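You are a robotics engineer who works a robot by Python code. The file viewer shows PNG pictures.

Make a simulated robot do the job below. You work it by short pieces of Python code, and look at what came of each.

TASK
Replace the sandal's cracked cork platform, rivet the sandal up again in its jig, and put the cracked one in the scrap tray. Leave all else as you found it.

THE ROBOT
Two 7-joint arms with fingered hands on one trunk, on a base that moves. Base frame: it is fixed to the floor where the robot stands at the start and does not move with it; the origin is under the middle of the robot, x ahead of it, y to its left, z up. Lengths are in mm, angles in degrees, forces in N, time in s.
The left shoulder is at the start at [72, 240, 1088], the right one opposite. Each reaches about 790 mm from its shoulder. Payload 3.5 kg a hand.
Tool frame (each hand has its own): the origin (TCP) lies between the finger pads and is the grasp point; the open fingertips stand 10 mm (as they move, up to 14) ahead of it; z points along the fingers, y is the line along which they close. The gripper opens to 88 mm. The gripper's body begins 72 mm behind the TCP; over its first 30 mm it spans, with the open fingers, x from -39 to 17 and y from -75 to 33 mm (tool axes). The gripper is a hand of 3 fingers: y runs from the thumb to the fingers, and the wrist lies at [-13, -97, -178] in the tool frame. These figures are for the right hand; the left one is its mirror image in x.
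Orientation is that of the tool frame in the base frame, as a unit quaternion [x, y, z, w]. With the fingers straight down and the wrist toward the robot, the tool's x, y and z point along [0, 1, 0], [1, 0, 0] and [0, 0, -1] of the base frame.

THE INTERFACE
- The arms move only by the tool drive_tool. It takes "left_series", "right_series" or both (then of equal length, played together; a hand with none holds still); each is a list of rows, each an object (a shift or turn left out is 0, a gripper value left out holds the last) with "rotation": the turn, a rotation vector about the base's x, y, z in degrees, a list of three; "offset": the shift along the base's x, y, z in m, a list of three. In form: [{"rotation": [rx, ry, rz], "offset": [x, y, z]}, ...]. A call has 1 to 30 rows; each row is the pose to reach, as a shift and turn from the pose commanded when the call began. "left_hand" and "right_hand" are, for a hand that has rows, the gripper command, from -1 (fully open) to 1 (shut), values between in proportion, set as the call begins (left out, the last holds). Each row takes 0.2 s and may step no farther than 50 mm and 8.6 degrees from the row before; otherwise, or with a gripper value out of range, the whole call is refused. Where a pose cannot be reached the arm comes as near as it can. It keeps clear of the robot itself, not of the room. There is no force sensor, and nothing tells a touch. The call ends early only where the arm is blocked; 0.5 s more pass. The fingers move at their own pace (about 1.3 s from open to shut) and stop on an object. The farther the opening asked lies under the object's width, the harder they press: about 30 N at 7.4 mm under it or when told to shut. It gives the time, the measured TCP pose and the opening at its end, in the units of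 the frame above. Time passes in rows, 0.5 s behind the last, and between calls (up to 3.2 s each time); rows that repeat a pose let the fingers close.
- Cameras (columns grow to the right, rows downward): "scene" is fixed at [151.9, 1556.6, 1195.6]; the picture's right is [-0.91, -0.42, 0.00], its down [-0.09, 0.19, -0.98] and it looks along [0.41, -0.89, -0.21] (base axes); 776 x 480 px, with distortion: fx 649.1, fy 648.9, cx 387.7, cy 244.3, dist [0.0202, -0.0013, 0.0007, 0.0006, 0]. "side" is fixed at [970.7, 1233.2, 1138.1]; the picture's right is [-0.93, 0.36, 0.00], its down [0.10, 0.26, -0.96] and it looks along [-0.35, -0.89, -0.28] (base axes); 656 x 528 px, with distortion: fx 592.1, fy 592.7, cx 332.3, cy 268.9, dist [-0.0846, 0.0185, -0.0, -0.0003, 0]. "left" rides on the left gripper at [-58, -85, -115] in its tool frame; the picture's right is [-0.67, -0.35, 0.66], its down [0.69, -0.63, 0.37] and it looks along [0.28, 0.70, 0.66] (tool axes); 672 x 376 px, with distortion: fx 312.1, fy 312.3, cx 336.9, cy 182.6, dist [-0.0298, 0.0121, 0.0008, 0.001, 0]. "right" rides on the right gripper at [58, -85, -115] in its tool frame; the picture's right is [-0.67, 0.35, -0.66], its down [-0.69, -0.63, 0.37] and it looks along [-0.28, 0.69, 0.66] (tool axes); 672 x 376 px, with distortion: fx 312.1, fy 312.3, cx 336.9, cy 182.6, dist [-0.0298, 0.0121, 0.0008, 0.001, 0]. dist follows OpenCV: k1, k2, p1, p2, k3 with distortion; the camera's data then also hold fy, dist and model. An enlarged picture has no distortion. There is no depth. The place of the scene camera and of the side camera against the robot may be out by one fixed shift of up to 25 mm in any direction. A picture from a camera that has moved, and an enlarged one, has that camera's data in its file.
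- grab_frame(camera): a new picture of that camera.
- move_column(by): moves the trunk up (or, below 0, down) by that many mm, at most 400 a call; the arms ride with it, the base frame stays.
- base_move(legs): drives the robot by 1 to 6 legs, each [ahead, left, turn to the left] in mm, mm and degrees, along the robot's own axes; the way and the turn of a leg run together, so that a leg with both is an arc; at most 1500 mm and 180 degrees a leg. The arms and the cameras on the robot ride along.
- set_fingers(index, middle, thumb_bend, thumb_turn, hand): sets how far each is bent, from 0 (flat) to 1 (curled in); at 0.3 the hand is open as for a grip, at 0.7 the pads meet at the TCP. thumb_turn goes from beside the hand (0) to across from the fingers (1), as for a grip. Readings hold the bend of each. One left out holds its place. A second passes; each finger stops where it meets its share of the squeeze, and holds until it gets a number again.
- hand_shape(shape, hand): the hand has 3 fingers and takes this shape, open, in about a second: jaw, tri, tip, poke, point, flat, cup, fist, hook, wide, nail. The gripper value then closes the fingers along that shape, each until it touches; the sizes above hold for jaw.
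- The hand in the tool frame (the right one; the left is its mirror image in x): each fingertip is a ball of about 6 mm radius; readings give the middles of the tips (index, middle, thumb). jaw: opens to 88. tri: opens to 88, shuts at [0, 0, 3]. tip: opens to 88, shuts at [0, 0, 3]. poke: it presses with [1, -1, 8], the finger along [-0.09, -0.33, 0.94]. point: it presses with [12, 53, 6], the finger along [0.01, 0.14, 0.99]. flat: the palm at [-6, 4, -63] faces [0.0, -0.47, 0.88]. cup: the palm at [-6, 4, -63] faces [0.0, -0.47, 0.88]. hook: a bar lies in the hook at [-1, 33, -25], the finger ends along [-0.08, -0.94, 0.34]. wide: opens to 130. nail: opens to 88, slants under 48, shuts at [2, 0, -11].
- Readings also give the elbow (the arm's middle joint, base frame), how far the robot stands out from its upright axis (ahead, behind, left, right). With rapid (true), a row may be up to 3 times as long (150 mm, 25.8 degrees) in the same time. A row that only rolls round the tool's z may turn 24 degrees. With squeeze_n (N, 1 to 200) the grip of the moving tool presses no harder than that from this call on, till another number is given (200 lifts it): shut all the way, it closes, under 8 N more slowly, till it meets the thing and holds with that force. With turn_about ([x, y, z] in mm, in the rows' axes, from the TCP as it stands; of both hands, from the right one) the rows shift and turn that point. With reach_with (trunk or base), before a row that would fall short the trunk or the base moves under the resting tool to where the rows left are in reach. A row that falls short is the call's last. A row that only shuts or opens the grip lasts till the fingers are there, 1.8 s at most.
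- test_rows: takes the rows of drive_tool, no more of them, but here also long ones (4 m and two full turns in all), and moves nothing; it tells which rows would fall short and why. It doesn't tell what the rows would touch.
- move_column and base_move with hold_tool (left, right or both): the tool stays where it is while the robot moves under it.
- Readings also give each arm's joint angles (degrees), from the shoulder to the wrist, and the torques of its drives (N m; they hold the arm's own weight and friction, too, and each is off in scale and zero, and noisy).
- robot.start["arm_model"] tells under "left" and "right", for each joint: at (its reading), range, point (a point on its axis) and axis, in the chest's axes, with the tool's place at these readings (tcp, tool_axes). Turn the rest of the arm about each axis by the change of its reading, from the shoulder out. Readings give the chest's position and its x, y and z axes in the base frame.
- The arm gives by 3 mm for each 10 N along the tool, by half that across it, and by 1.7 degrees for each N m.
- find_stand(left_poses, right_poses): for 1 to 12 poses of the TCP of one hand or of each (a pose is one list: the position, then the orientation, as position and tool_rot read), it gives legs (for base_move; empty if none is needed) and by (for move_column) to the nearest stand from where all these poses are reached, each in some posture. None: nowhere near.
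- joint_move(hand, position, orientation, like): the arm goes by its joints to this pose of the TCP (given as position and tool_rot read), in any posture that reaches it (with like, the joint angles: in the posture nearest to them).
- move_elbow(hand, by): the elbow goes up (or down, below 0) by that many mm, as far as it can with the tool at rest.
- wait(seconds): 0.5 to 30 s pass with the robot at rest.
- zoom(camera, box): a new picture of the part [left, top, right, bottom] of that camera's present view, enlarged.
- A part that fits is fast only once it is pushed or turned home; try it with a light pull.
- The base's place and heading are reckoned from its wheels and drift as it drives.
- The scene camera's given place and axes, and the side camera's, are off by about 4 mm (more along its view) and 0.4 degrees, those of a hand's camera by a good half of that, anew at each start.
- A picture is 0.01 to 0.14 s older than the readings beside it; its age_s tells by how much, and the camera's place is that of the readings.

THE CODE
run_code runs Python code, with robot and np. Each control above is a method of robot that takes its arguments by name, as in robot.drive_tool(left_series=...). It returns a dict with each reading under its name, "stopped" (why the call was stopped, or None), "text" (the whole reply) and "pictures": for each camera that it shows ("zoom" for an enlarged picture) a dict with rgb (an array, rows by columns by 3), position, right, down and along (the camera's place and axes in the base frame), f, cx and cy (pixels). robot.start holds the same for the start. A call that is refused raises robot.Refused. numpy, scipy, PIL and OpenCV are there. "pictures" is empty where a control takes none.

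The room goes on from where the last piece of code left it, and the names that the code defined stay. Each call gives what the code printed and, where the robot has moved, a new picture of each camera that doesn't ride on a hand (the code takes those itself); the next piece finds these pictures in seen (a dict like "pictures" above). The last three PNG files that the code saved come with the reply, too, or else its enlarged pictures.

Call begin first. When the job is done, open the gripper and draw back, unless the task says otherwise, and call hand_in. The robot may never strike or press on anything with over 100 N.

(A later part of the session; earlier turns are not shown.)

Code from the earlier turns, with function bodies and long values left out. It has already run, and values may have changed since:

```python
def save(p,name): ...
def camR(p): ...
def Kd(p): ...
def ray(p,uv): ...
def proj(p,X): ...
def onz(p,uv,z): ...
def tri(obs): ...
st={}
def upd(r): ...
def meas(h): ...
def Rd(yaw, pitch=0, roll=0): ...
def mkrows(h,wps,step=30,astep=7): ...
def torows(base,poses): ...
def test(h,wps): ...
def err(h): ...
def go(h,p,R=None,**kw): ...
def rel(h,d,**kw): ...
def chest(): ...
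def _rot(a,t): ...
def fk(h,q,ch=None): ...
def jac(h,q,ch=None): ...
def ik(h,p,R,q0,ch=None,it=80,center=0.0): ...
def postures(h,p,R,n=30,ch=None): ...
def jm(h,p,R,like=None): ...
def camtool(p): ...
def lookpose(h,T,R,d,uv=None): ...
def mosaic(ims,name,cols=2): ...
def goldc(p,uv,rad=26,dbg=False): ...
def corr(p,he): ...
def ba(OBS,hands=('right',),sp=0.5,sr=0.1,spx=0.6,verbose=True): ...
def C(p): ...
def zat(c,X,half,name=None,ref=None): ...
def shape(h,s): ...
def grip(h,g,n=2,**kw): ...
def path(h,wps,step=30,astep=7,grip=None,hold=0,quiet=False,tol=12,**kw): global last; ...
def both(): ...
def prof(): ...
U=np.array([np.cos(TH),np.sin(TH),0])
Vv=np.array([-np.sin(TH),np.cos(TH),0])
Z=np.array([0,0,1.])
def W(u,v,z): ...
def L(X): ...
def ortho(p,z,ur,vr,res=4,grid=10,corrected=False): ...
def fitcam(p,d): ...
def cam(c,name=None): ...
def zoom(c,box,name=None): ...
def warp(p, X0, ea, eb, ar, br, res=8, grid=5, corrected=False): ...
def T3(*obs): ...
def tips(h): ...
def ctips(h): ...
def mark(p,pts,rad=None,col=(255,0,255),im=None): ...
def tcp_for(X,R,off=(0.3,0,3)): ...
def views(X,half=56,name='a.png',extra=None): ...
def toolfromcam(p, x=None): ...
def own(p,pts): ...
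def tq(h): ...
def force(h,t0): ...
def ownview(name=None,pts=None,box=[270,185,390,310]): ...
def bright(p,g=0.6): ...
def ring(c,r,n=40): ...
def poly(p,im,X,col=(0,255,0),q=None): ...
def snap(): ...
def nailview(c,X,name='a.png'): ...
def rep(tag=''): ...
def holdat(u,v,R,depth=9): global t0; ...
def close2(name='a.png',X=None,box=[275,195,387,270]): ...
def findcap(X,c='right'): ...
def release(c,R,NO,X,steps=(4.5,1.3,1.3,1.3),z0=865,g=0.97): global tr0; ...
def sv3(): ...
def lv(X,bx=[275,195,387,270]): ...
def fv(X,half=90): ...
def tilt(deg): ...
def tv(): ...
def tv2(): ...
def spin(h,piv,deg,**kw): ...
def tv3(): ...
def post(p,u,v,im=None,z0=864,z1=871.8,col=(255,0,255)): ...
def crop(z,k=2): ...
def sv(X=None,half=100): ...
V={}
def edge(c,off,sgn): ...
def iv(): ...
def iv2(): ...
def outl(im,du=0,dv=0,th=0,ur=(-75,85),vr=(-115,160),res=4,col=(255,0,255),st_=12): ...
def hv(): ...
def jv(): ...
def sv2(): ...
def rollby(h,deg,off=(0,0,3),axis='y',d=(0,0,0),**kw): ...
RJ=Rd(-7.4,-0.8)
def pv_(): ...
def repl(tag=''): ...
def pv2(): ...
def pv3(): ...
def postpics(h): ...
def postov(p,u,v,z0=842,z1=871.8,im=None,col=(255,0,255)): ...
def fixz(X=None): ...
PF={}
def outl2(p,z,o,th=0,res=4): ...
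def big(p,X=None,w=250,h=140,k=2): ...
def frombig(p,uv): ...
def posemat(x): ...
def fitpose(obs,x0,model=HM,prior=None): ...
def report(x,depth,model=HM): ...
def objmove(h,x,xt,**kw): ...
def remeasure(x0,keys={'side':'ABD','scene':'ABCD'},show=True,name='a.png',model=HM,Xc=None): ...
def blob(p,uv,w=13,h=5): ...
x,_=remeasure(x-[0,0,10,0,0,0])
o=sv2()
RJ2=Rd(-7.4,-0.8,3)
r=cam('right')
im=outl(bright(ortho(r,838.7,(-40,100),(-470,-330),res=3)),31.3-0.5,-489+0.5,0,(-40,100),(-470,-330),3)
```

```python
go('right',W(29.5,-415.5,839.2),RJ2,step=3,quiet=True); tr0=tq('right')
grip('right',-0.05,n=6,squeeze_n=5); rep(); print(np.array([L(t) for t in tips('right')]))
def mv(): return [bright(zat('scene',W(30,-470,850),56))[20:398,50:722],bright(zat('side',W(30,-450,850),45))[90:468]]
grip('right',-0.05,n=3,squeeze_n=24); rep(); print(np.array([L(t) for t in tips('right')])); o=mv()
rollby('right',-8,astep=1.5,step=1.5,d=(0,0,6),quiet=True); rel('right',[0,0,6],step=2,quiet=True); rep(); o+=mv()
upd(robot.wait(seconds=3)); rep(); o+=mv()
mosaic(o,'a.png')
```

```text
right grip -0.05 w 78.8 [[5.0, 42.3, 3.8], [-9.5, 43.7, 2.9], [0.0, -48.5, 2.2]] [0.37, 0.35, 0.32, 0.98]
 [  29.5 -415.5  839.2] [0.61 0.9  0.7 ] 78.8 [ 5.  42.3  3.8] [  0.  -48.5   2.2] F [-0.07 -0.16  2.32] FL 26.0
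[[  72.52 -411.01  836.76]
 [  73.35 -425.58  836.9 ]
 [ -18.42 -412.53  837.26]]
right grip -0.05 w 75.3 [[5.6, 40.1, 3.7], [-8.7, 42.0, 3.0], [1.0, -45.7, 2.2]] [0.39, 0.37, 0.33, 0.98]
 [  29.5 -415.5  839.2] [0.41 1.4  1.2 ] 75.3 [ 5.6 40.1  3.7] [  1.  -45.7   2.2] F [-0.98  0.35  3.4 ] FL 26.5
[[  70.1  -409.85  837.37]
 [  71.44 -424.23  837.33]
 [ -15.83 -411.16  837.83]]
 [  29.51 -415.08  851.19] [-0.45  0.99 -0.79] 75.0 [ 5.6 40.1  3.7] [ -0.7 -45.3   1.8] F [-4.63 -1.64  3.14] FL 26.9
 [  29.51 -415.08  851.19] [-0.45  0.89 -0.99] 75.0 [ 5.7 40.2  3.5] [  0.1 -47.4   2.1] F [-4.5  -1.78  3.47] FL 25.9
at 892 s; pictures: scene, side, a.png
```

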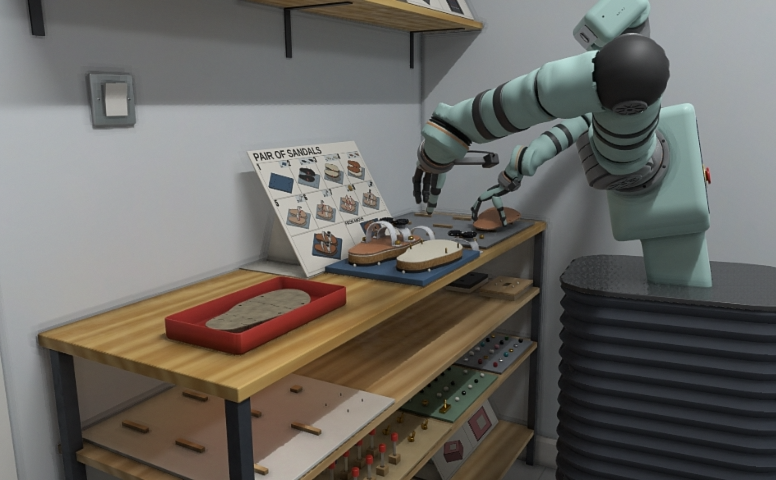

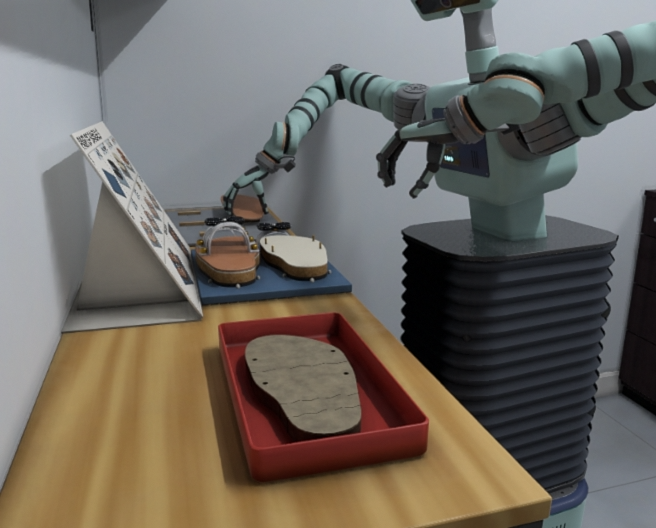

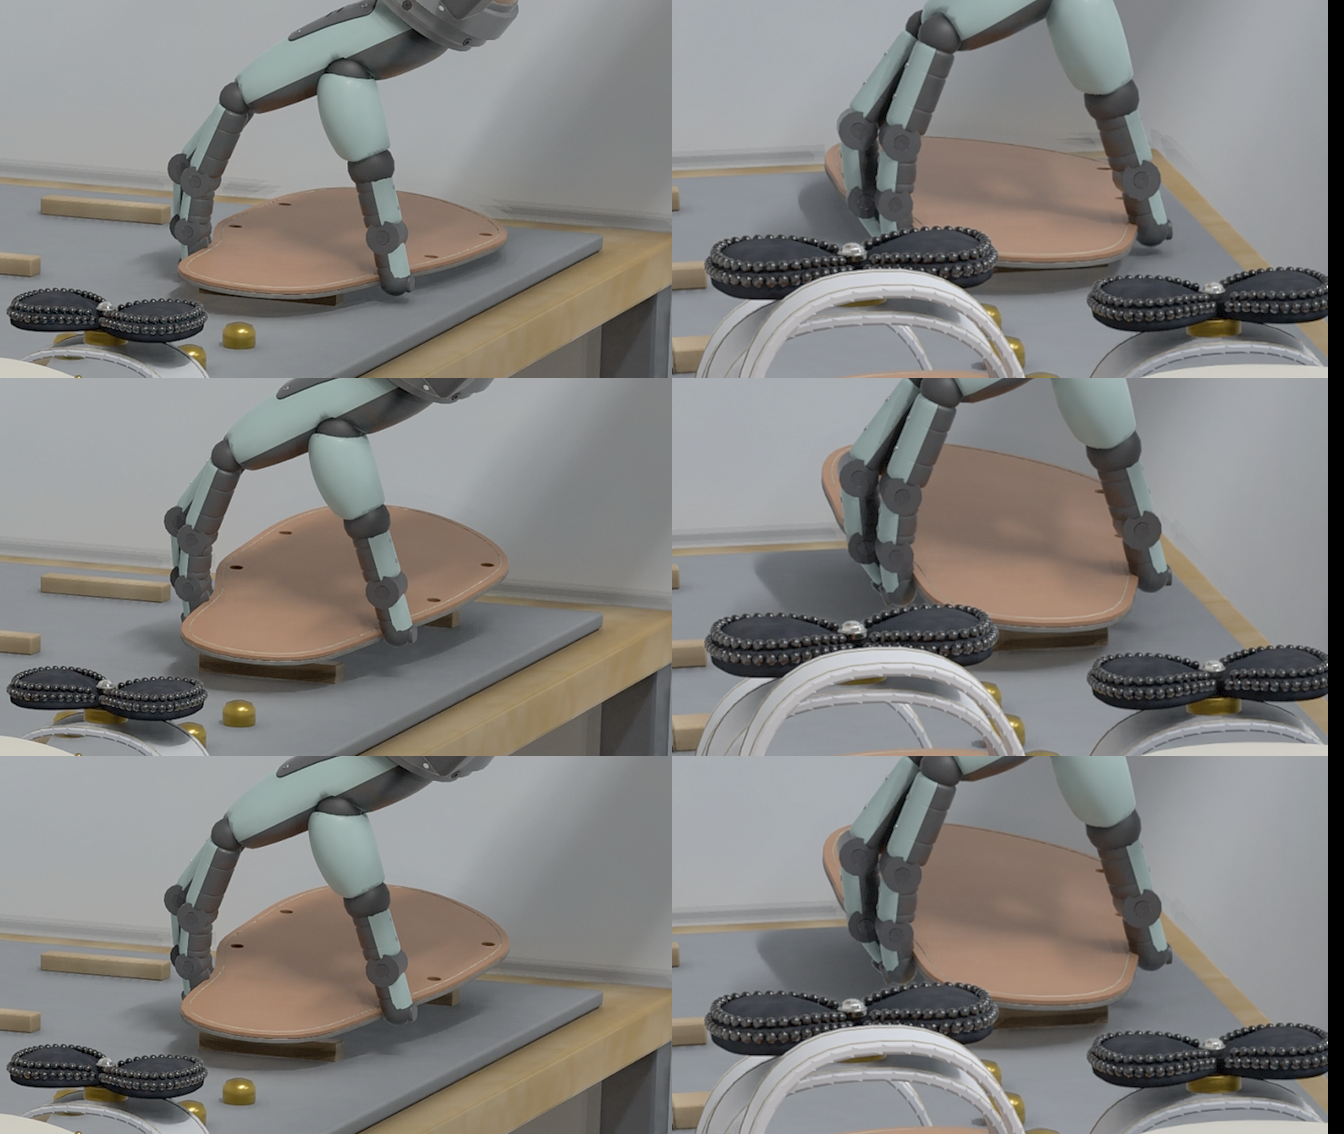

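```python
rollby('right',6,astep=1.5,step=3,d=(0,0,14),quiet=True)
go('right',W(29,-410,925),None,step=10,quiet=True); rep()
go('right',W(8,-100,925),None,step=16,quiet=True); rep()
go('right',W(-1,73,920),None,step=14,quiet=True)
go('right',W(-1,73,895),None,step=5,quiet=True); tr0=tq('right'); rep()
S1,Sc1=fixz(W(0,10,880)); mosaic([big(S1),big(Sc1)],'a.png',1)
```

```text
[  29. -410.  925.] [-0.11 -0.92  0.9 ] 43.9 [ 5.2 30.2  3.5] [ -0.3 -24.8   4.1] F [-11.57  -2.95   8.77] FL 27.0
 [   8. -100.  925.] [0.42 1.58 0.5 ] 68.3 [ 4.7 40.5  3.4] [  0.6 -40.4   2.3] F [ 0.08 -4.56 -5.23] FL 25.8
 [ -1.  73. 895.] [ 1.  -0.6 -0.9] 68.3 [ 4.7 40.5  3.4] [  0.6 -40.4   2.3] F [-0. -0. -0.] FL 25.7
at 905 s; pictures: scene, side, a.png
```

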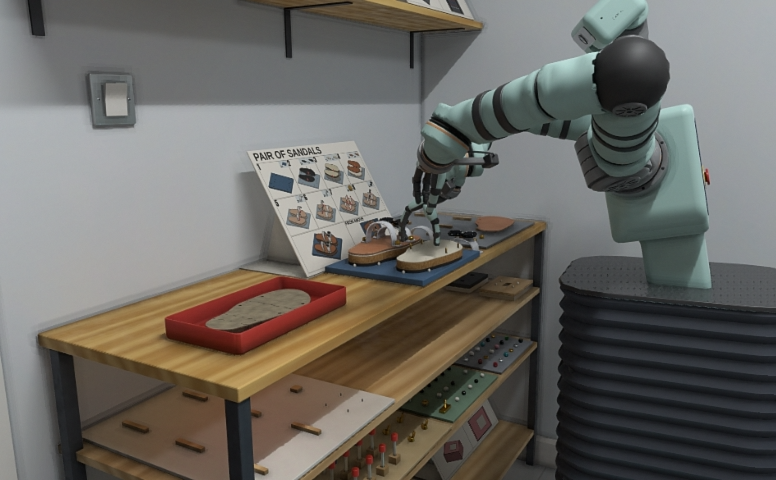

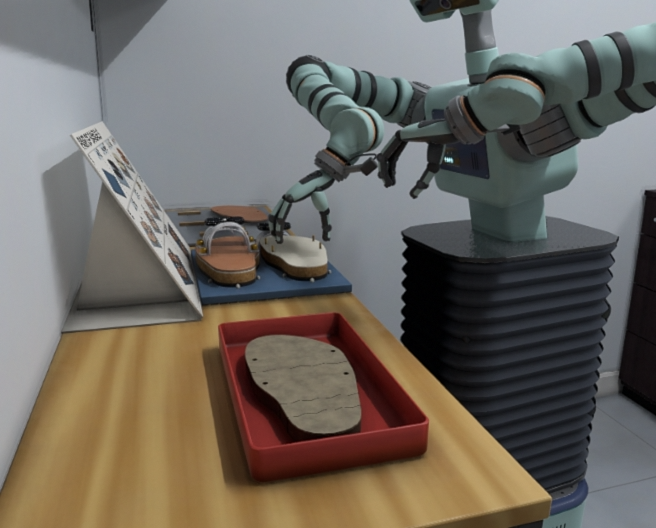

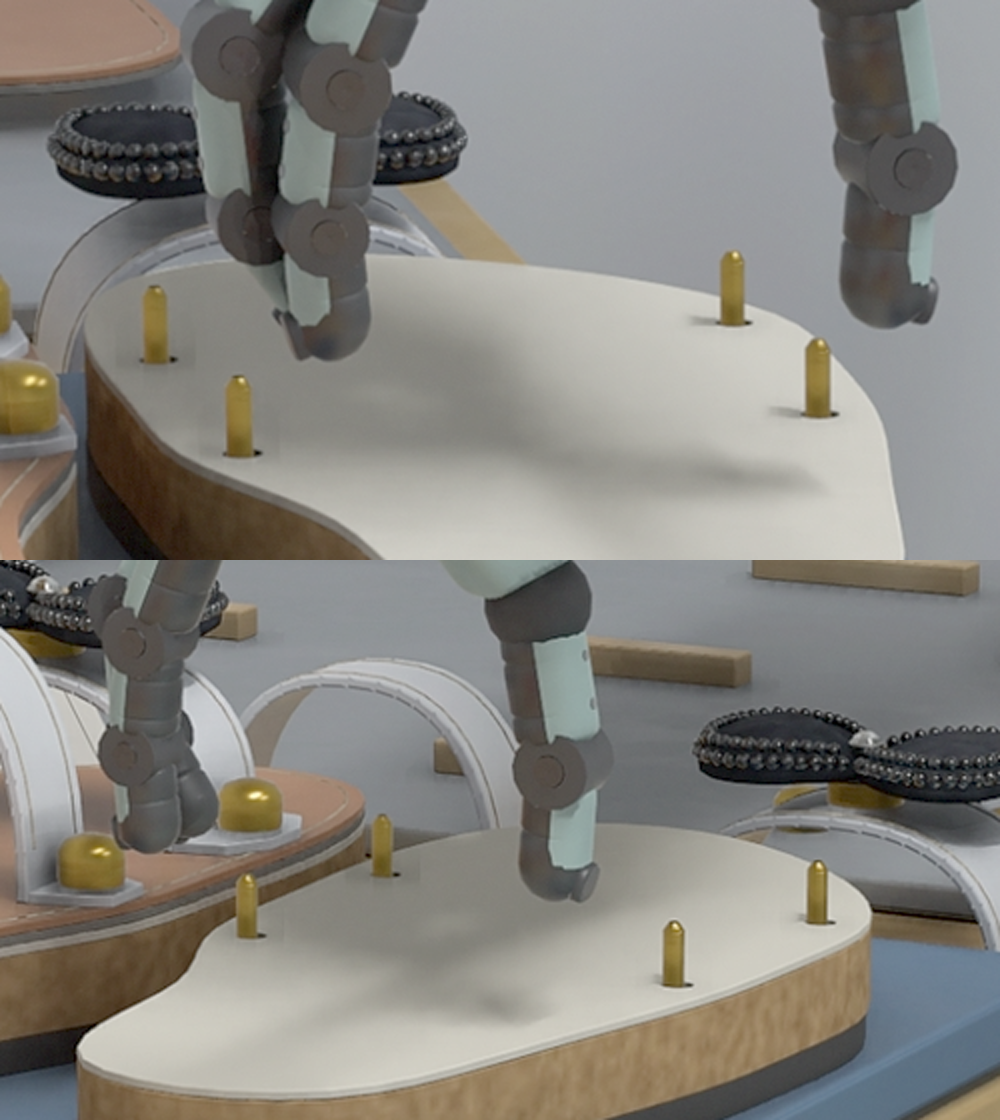

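```python
go('right',W(-1,60,940),RJ,step=10,quiet=True); shape('right','jaw')
go('right',W(40,-300,990),RJ,step=20,quiet=True); a=cam('right')
go('right',W(55,-490,990),Rd(6.6),step=20,quiet=True); V['m2']=cam('right')
mosaic([bright(a),bright(V['m2'])]+mv(),'a.png'); save(outl2(V['m2'],838.7,(31.3,-489),res=3.5),'b.png')
```

```text
jaw [[4.1, 49.3, 1.3], [-9.3, 48.2, 2.5], [-0.7, -50.4, 1.4]] 83.1 [0.3, 0.31, 0.33, 0.97]
at 914 s; pictures: scene, side, a.png, b.png
```

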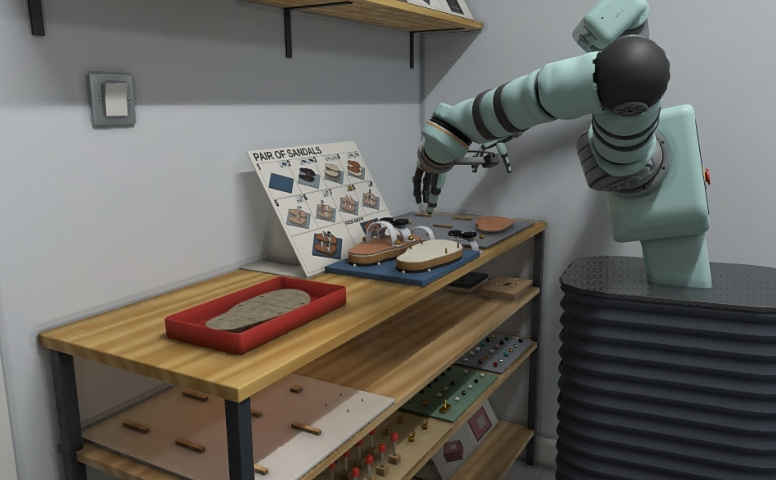

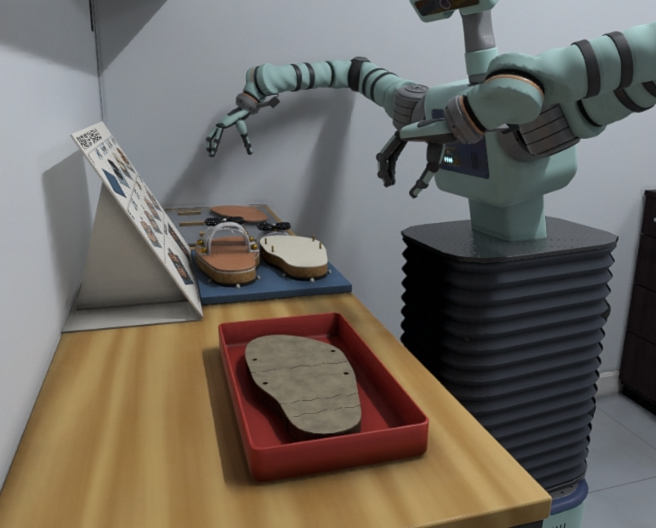

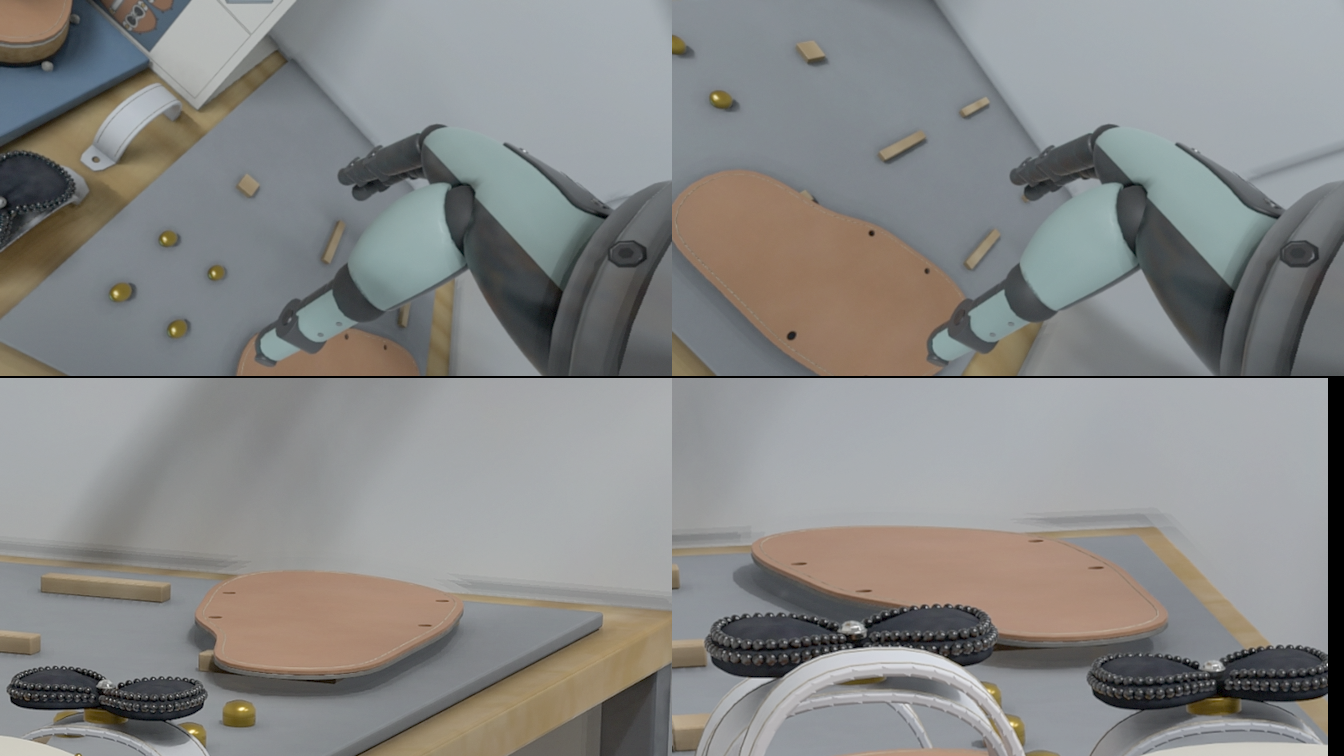

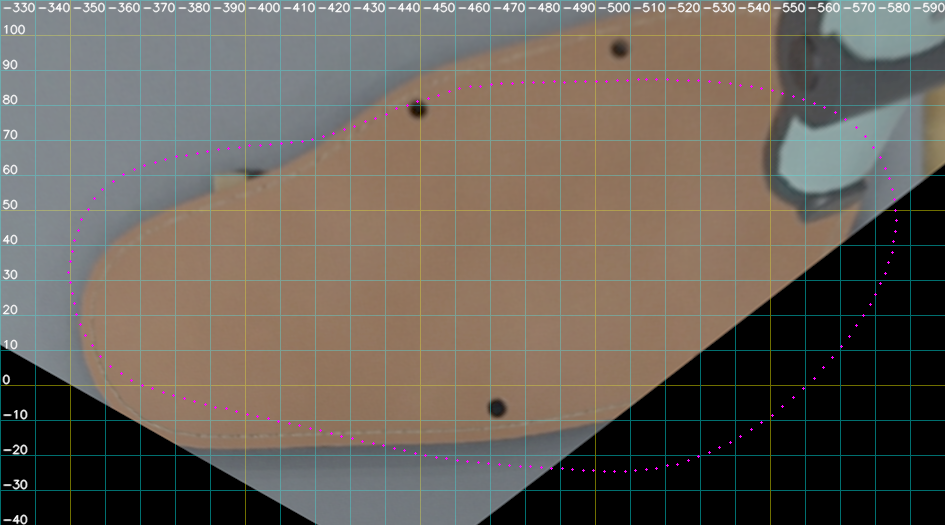

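```python
def ofr(o,th,p): c,s=np.cos(np.radians(th)),np.sin(np.radians(th)); return np.array([o[0]+c*p[0]-s*p[1],o[1]+s*p[0]+c*p[1]])
o1,th1=(43.9,-489.5),14.7
q=ofr(o1,th1,(0.0,112)); R1=Rd(-7.4+th1,-0.8)
go('right',W(q[0],q[1],880),R1,step=18,astep=4,quiet=True); grip('right',-0.85,n=2,squeeze_n=4)
go('right',W(q[0],q[1],852),R1,step=6,quiet=True); o=[bright(cam('right'))]
go('right',W(q[0],q[1],839.6),R1,step=3,quiet=True); tr0=tq('right')
grip('right',-0.35,n=5,squeeze_n=4); rep(); o+=[bright(cam('right'))]
o2=(32.5,-488.5); q2=ofr(o2,0,(0,112))
go('right',W(q2[0],q2[1],840.2),RJ,step=2,astep=1.5,quiet=True); rep(); o+=[bright(cam('right'))]
grip('right',-1,n=3,squeeze_n=4); rel('right',[0,0,35],step=6,quiet=True)
go('right',W(55,-490,990),Rd(6.6),step=20,quiet=True); V['m3']=cam('right')
mosaic(o,'a.png'); save(outl2(V['m3'],838.7,o2,res=3.5),'b.png')
```

```text
right grip -0.85 w 81.6 [[5.7, 44.9, 2.7], [-9.8, 47.1, 3.3], [0.5, -47.3, 2.9]] [0.33, 0.33, 0.32, 0.97]
right grip -0.35 w 65.3 [[5.0, 38.2, 3.9], [-9.5, 39.9, 3.6], [0.2, -36.9, 3.2]] [0.41, 0.39, 0.42, 0.99]
 [  15.48 -381.17  839.6 ] [0.43 0.8  1.4 ] 65.3 [ 5.  38.2  3.9] [  0.2 -36.9   3.2] F [-1.34 -0.71  0.44] FL 25.4
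 [  32.5 -376.5  840.2] [ 0.85  0.36 -0.3 ] 63.4 [ 5.  37.6  4.3] [  0.5 -37.1   2.3] F [ 0.84 -0.42 -3.02] FL 24.5
right grip -1 w 86.3 [[5.6, 49.5, 2.5], [-9.6, 49.1, 3.0], [0.7, -49.7, 1.0]] [0.31, 0.3, 0.33, 0.97]
at 930 s; pictures: scene, side, a.png, b.png
```

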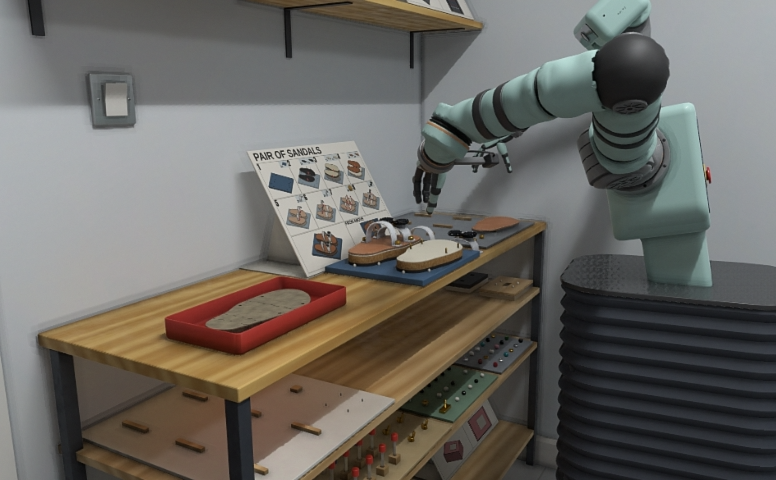

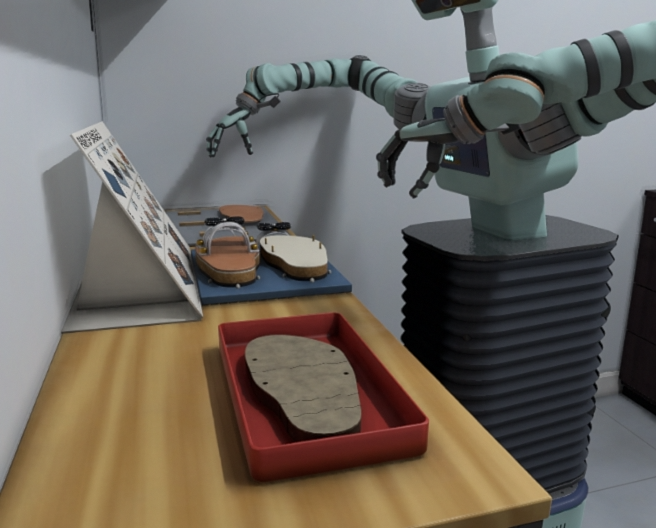

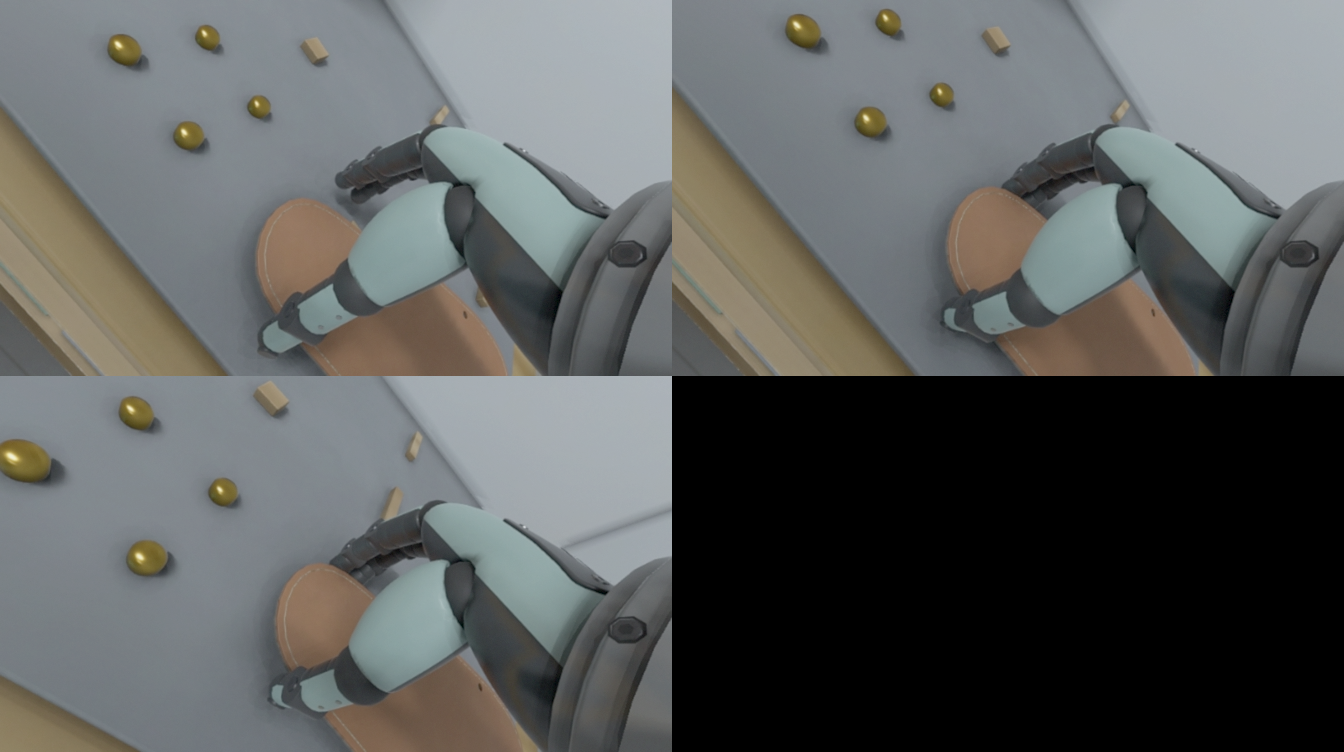

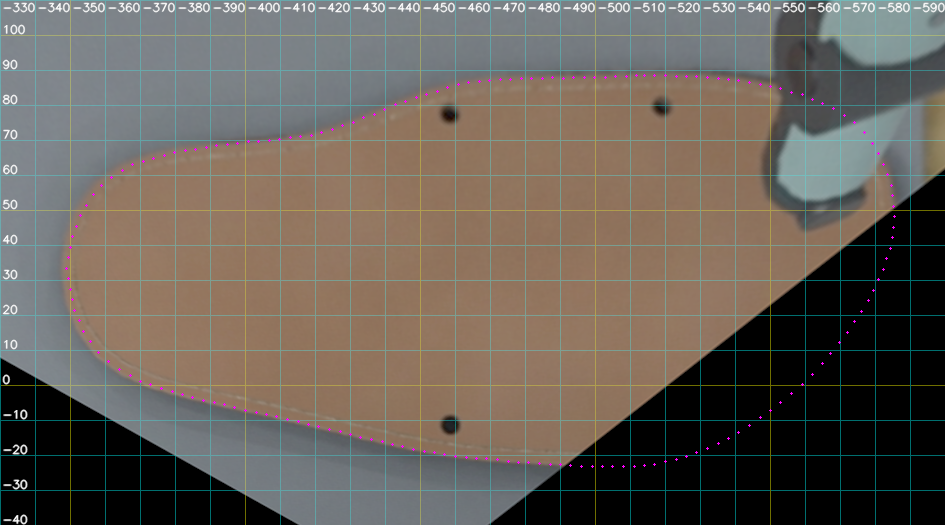

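```python
go('right',W(31.4,-412.5,875),RJ,step=18,astep=4,quiet=True); go('right',W(31.4,-412.5,850),RJ,step=6,quiet=True)
go('right',W(31.4,-412.5,838.0),RJ,step=2.5,quiet=True); tr0=tq('right'); rep()
grip('right',-0.65,n=5,squeeze_n=5); rep(); print(np.array([L(t) for t in tips('right')]))
grip('right',-0.55,n=3,squeeze_n=22); rep(); print(np.array([L(t) for t in tips('right')])); o=mv()
rollby('right',-4,astep=1.5,step=1.5,d=(0,0,6),quiet=True); rel('right',[0,0,6],step=2,quiet=True); rep(); o+=mv()
upd(robot.wait(seconds=8)); rep(); o+=mv()
mosaic(o,'a.png')
```

```text
[  31.4 -412.5  838. ] [ 0.93  1.69 -0.5 ] 86.3 [ 5.6 49.5  2.5] [  0.7 -49.7   1. ] F [-0. -0. -0.] FL 25.7
right grip -0.65 w 74.2 [[4.6, 42.5, 3.1], [-9.0, 44.9, 3.7], [0.0, -44.8, 1.4]] [0.37, 0.34, 0.37, 0.98]
 [  31.4 -412.5  838. ] [ 0.83  1.79 -0.4 ] 74.2 [ 4.6 42.5  3.1] [  0.  -44.8   1.4] F [-0.21  0.28 -0.32] FL 26.1
[[  74.74 -407.5   835.29]
 [  76.68 -421.18  834.7 ]
 [ -12.68 -409.08  835.38]]
right grip -0.55 w 76.1 [[5.0, 41.8, 3.7], [-9.3, 45.2, 5.4], [0.0, -43.2, 2.0]] [0.37, 0.35, 0.38, 0.98]
 [  31.4 -412.5  838. ] [ 0.83  1.69 -0.4 ] 76.1 [ 5.  41.8  3.7] [  0.  -43.2   2. ] F [-0.38  0.13 -0.14] FL 26.1
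[[  74.08 -407.18  834.68]
 [  77.01 -421.58  833.  ]
 [ -11.06 -409.24  834.81]]
 [  31.41 -412.29  849.99] [ 0.01  1.19 -0.09] 76.5 [ 5.  41.8  3.7] [  0.  -43.2   2. ] F [-0.16 -0.03 -1.05] FL 26.6
 [  31.41 -412.29  849.99] [-0.09  1.19 -0.29] 76.8 [ 5.  41.8  3.7] [  0.4 -44.    3.5] F [-0.97 -0.29  0.11] FL 25.8
at 947 s; pictures: scene, side, a.png
```

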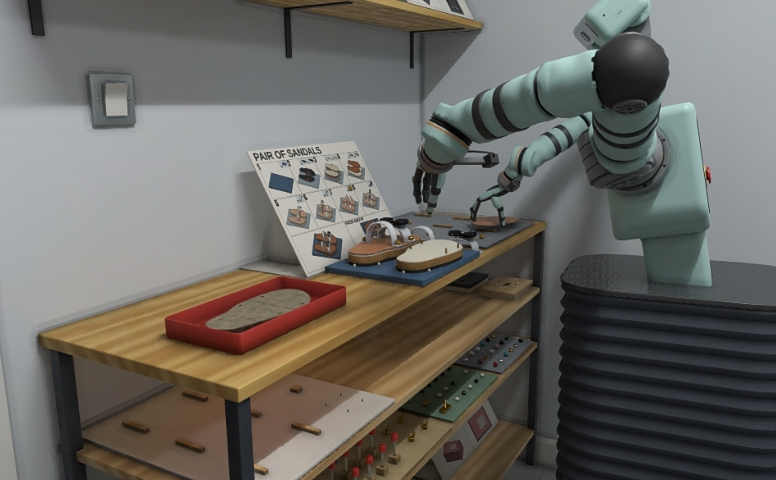

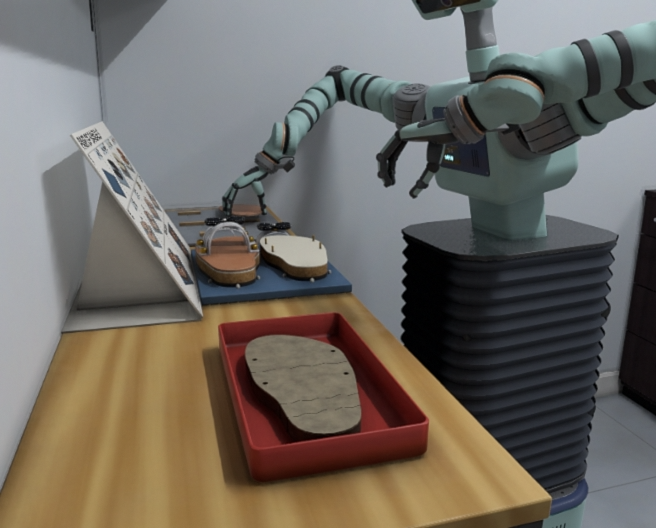

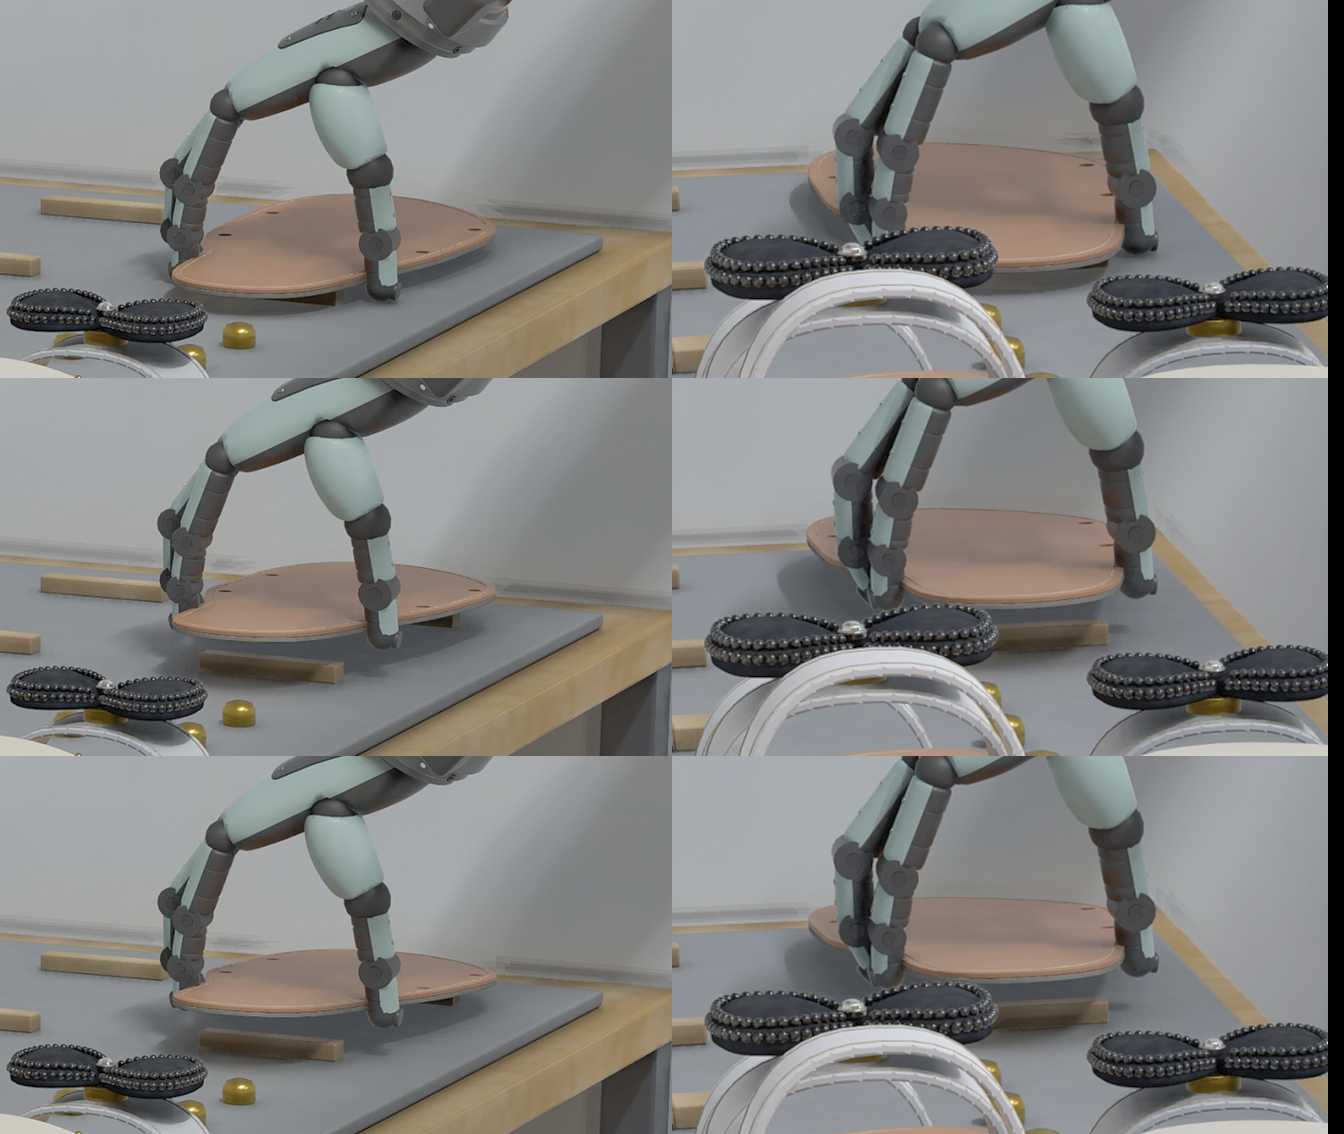

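```python
grip('right',-0.5,n=3,squeeze_n=28); rep(); o=mv()
rollby('right',-7,astep=1.5,step=1.5,quiet=True); rep(); o+=mv()
upd(robot.wait(seconds=8)); rep(); o+=mv()
mosaic(o,'a.png')
```

```text
right grip -0.5 w 76.5 [[6.3, 42.8, 4.0], [-9.8, 45.2, 4.4], [-0.2, -42.7, 3.8]] [0.37, 0.35, 0.37, 0.98]
 [  31.41 -412.29  849.99] [-0.09  1.19 -0.29] 76.5 [ 6.3 42.8  4. ] [ -0.2 -42.7   3.8] F [-1.08 -0.22  0.11] FL 26.0
 [  31.42 -411.93  849.94] [-0.44  0.83  0.26] 76.5 [ 4.6 42.1  3.7] [ -0.2 -42.7   3.8] F [-2.43 -0.91  0.33] FL 25.3
 [  31.42 -411.93  849.94] [-0.24  0.83  0.36] 76.5 [ 5.2 41.   3.9] [ -0.2 -42.7   3.8] F [-1.09 -0.61 -0.42] FL 26.1
at 957 s; pictures: scene, side, a.png
```

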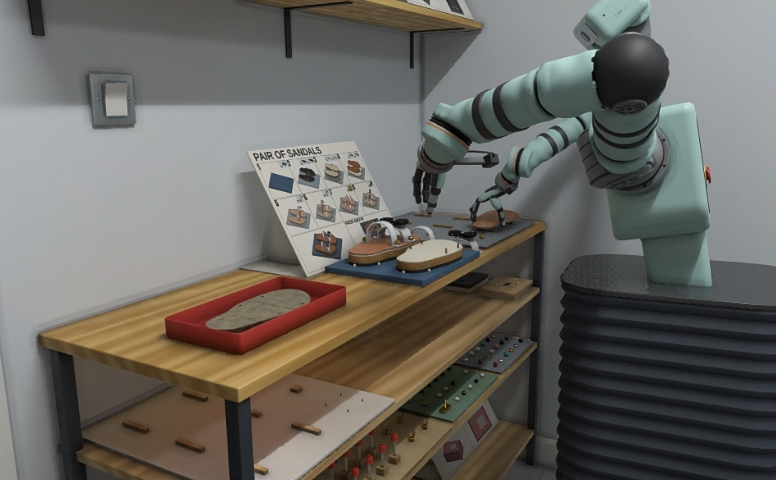

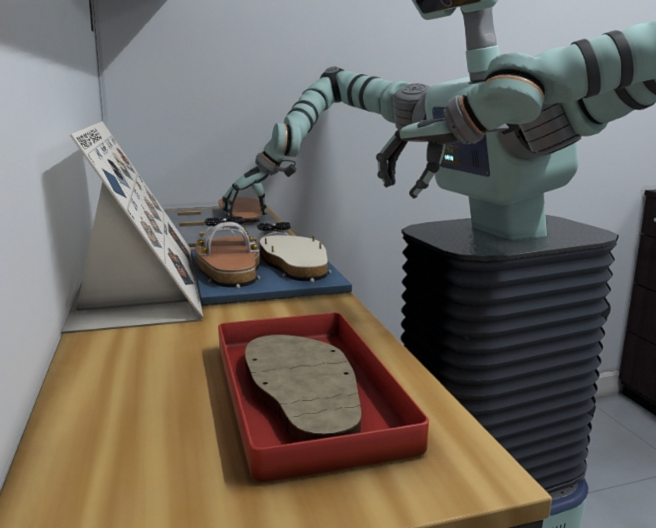

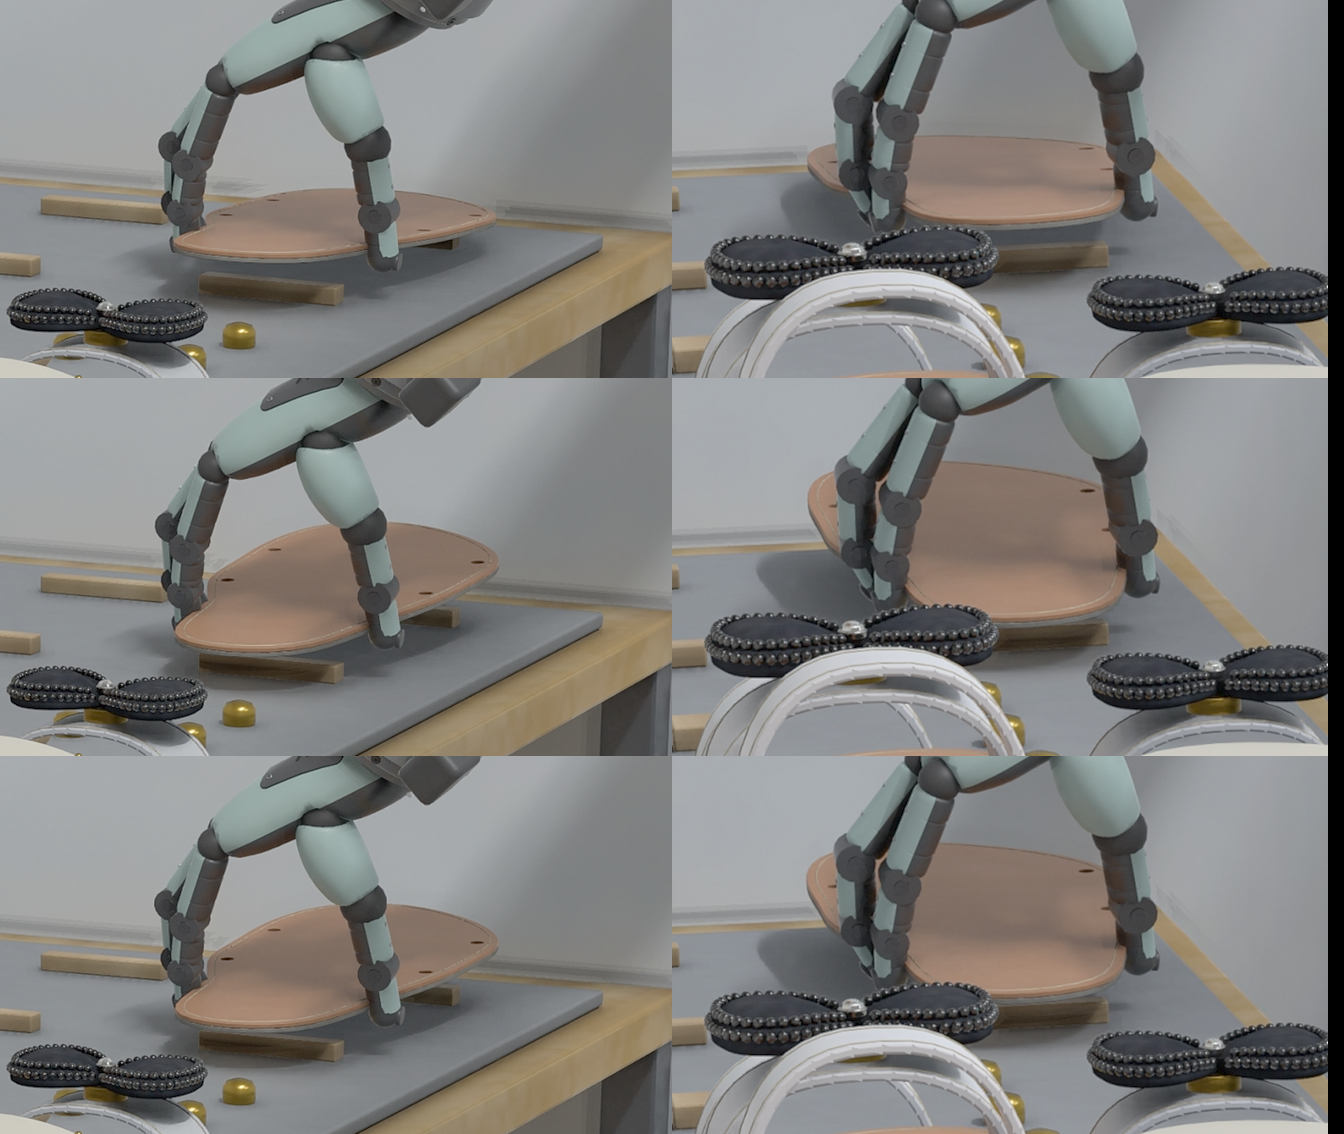

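```python
def chk(lo=70):
    rep()
    if st['right_gripper_width']<lo: raise RuntimeError('lost')
go('right',W(30,-405,875),None,step=6,quiet=True); chk()
go('right',W(25,-330,900),None,step=12,quiet=True); chk()
go('right',W(4,-130,903),None,step=16,quiet=True); chk()
go('right',W(-1,75,900),None,step=16,quiet=True); chk()
rollby('right',2.5,astep=1,step=2,d=(0,0,-8),quiet=True); tr0=tq('right'); chk()
S1,Sc1=fixz(W(0,10,880)); mosaic([big(S1),big(Sc1)],'a.png',1)
```

```text
[  30. -405.  875.] [ 0.72  1.2  -0.9 ] 76.5 [ 5.2 41.   3.9] [ -0.2 -42.7   3.8] F [-1.55 -0.62 -0.31] FL 25.5
 [  25. -330.  900.] [-0.76  1.46  0.3 ] 75.5 [ 5.2 41.   3.9] [  1.2 -44.1   2.1] F [-3.89 -2.74  0.99] FL 26.4
 [   4. -130.  903.] [ 1.13 -0.03 -0.3 ] 75.4 [ 5.2 41.   3.9] [  0.3 -43.7   2.5] F [ 1.16 -2.15 -7.46] FL 25.8
 [ -1.  75. 900.] [ 0.11  0.21 -0.5 ] 75.4 [ 5.2 41.   3.9] [  0.3 -43.7   2.5] F [  2.06   1.41 -11.95] FL 26.9
 [ -1.    74.87 892.02] [0.53 0.44 0.98] 75.0 [ 4.7 40.3  3.8] [  0.3 -43.7   2.5] F [-0. -0. -0.] FL 26.8
at 969 s; pictures: scene, side, a.png
```

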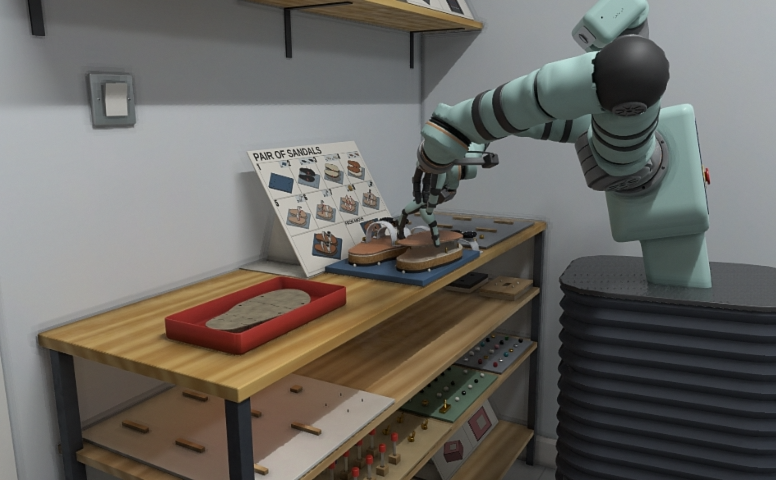

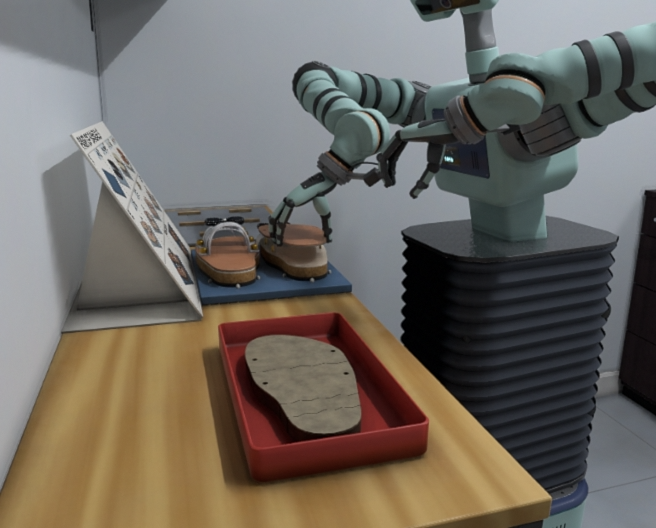

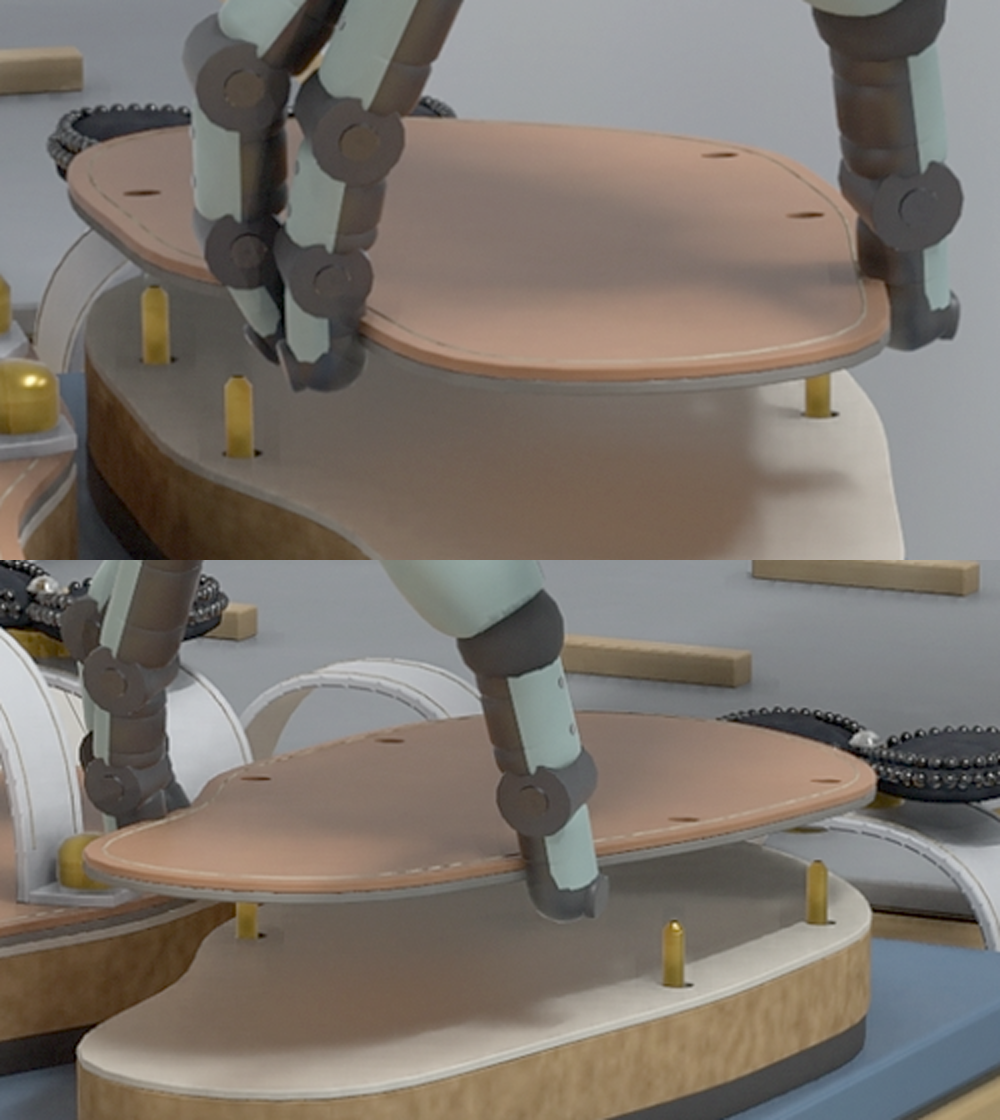

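```python
def posttips(S,Sc):
    out={}
    for k in 'ABCD':
        uvs=[]
        for p in (S,Sc):
            uv=proj(C(p),W(*PF[k])-4*Z)[0]; x_,y_=int(round(uv[0])),int(round(uv[1])); s=p['rgb'][y_-2:y_+5,x_-16:x_+17].astype(float)
            m=(((s[...,1]-s[...,2])>0.33*(s[...,0]+8))&(s[...,1]>0.62*s[...,0])).mean(0)
            uvs.append(round(x_+(m*np.arange(-16,17)).sum()/max(m.sum(),1e-6)-uv[0],2) if m.sum()>5 else None)
        out[k]=uvs
    return out
print('post offsets px',posttips(S1,Sc1))
obs=[(S1,k,blob(S1,frombig(S1,uv))) for k,uv in {'D':(142,192),'B':(719,155),'A':(805,215)}.items()]+[(Sc1,k,blob(Sc1,frombig(Sc1,uv))) for k,uv in {'C':(256,218),'D':(389,181),'A':(684,259),'B':(825,221)}.items()]
x,r=fitpose(obs,np.array([0,0,890,0,0,0.])); print(r); report(x,3.7)
xt=np.array([0,-1.2,882,0,0,0.]); objmove('right',x,xt,step=1.5,astep=1,quiet=True); chk()
x,_=remeasure(xt,Xc=W(0,10,875)); report(x,3.7)
```

```text
post offsets px {'A': [None, np.float64(0.99)], 'B': [None, np.float64(-0.2)], 'C': [np.float64(-0.39), None], 'D': [np.float64(-0.88), None]}
1.0344044293747743
pose [  0.63  -5.95 888.83   3.33   0.46   0.58]
  A hole bottom - post tip [ 0.41 -5.32 14.06]
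  B hole bottom - post tip [ 0.89 -4.78 10.68]
  C hole bottom - post tip [ 0.34 -4.24 13.68]
  D hole bottom - post tip [ 0.79 -3.82  9.96]
 [ -0.84  79.68 880.48] [-0.69  0.06  0.32] 74.9 [ 4.7 40.3  3.8] [  1.4 -43.9   3. ] F [-0.29  1.27 -0.  ] FL 26.3
resid 1.0
pose [ -1.04  -1.37 881.18   0.68  -0.14  -0.9 ]
  A hole bottom - post tip [-0.46  0.28  4.56]
  B hole bottom - post tip [-1.5   0.77  3.94]
  C hole bottom - post tip [-0.53 -0.92  5.1 ]
  D hole bottom - post tip [-1.6  -0.65  4.18]
at 971 s; pictures: scene, side, a.png
```

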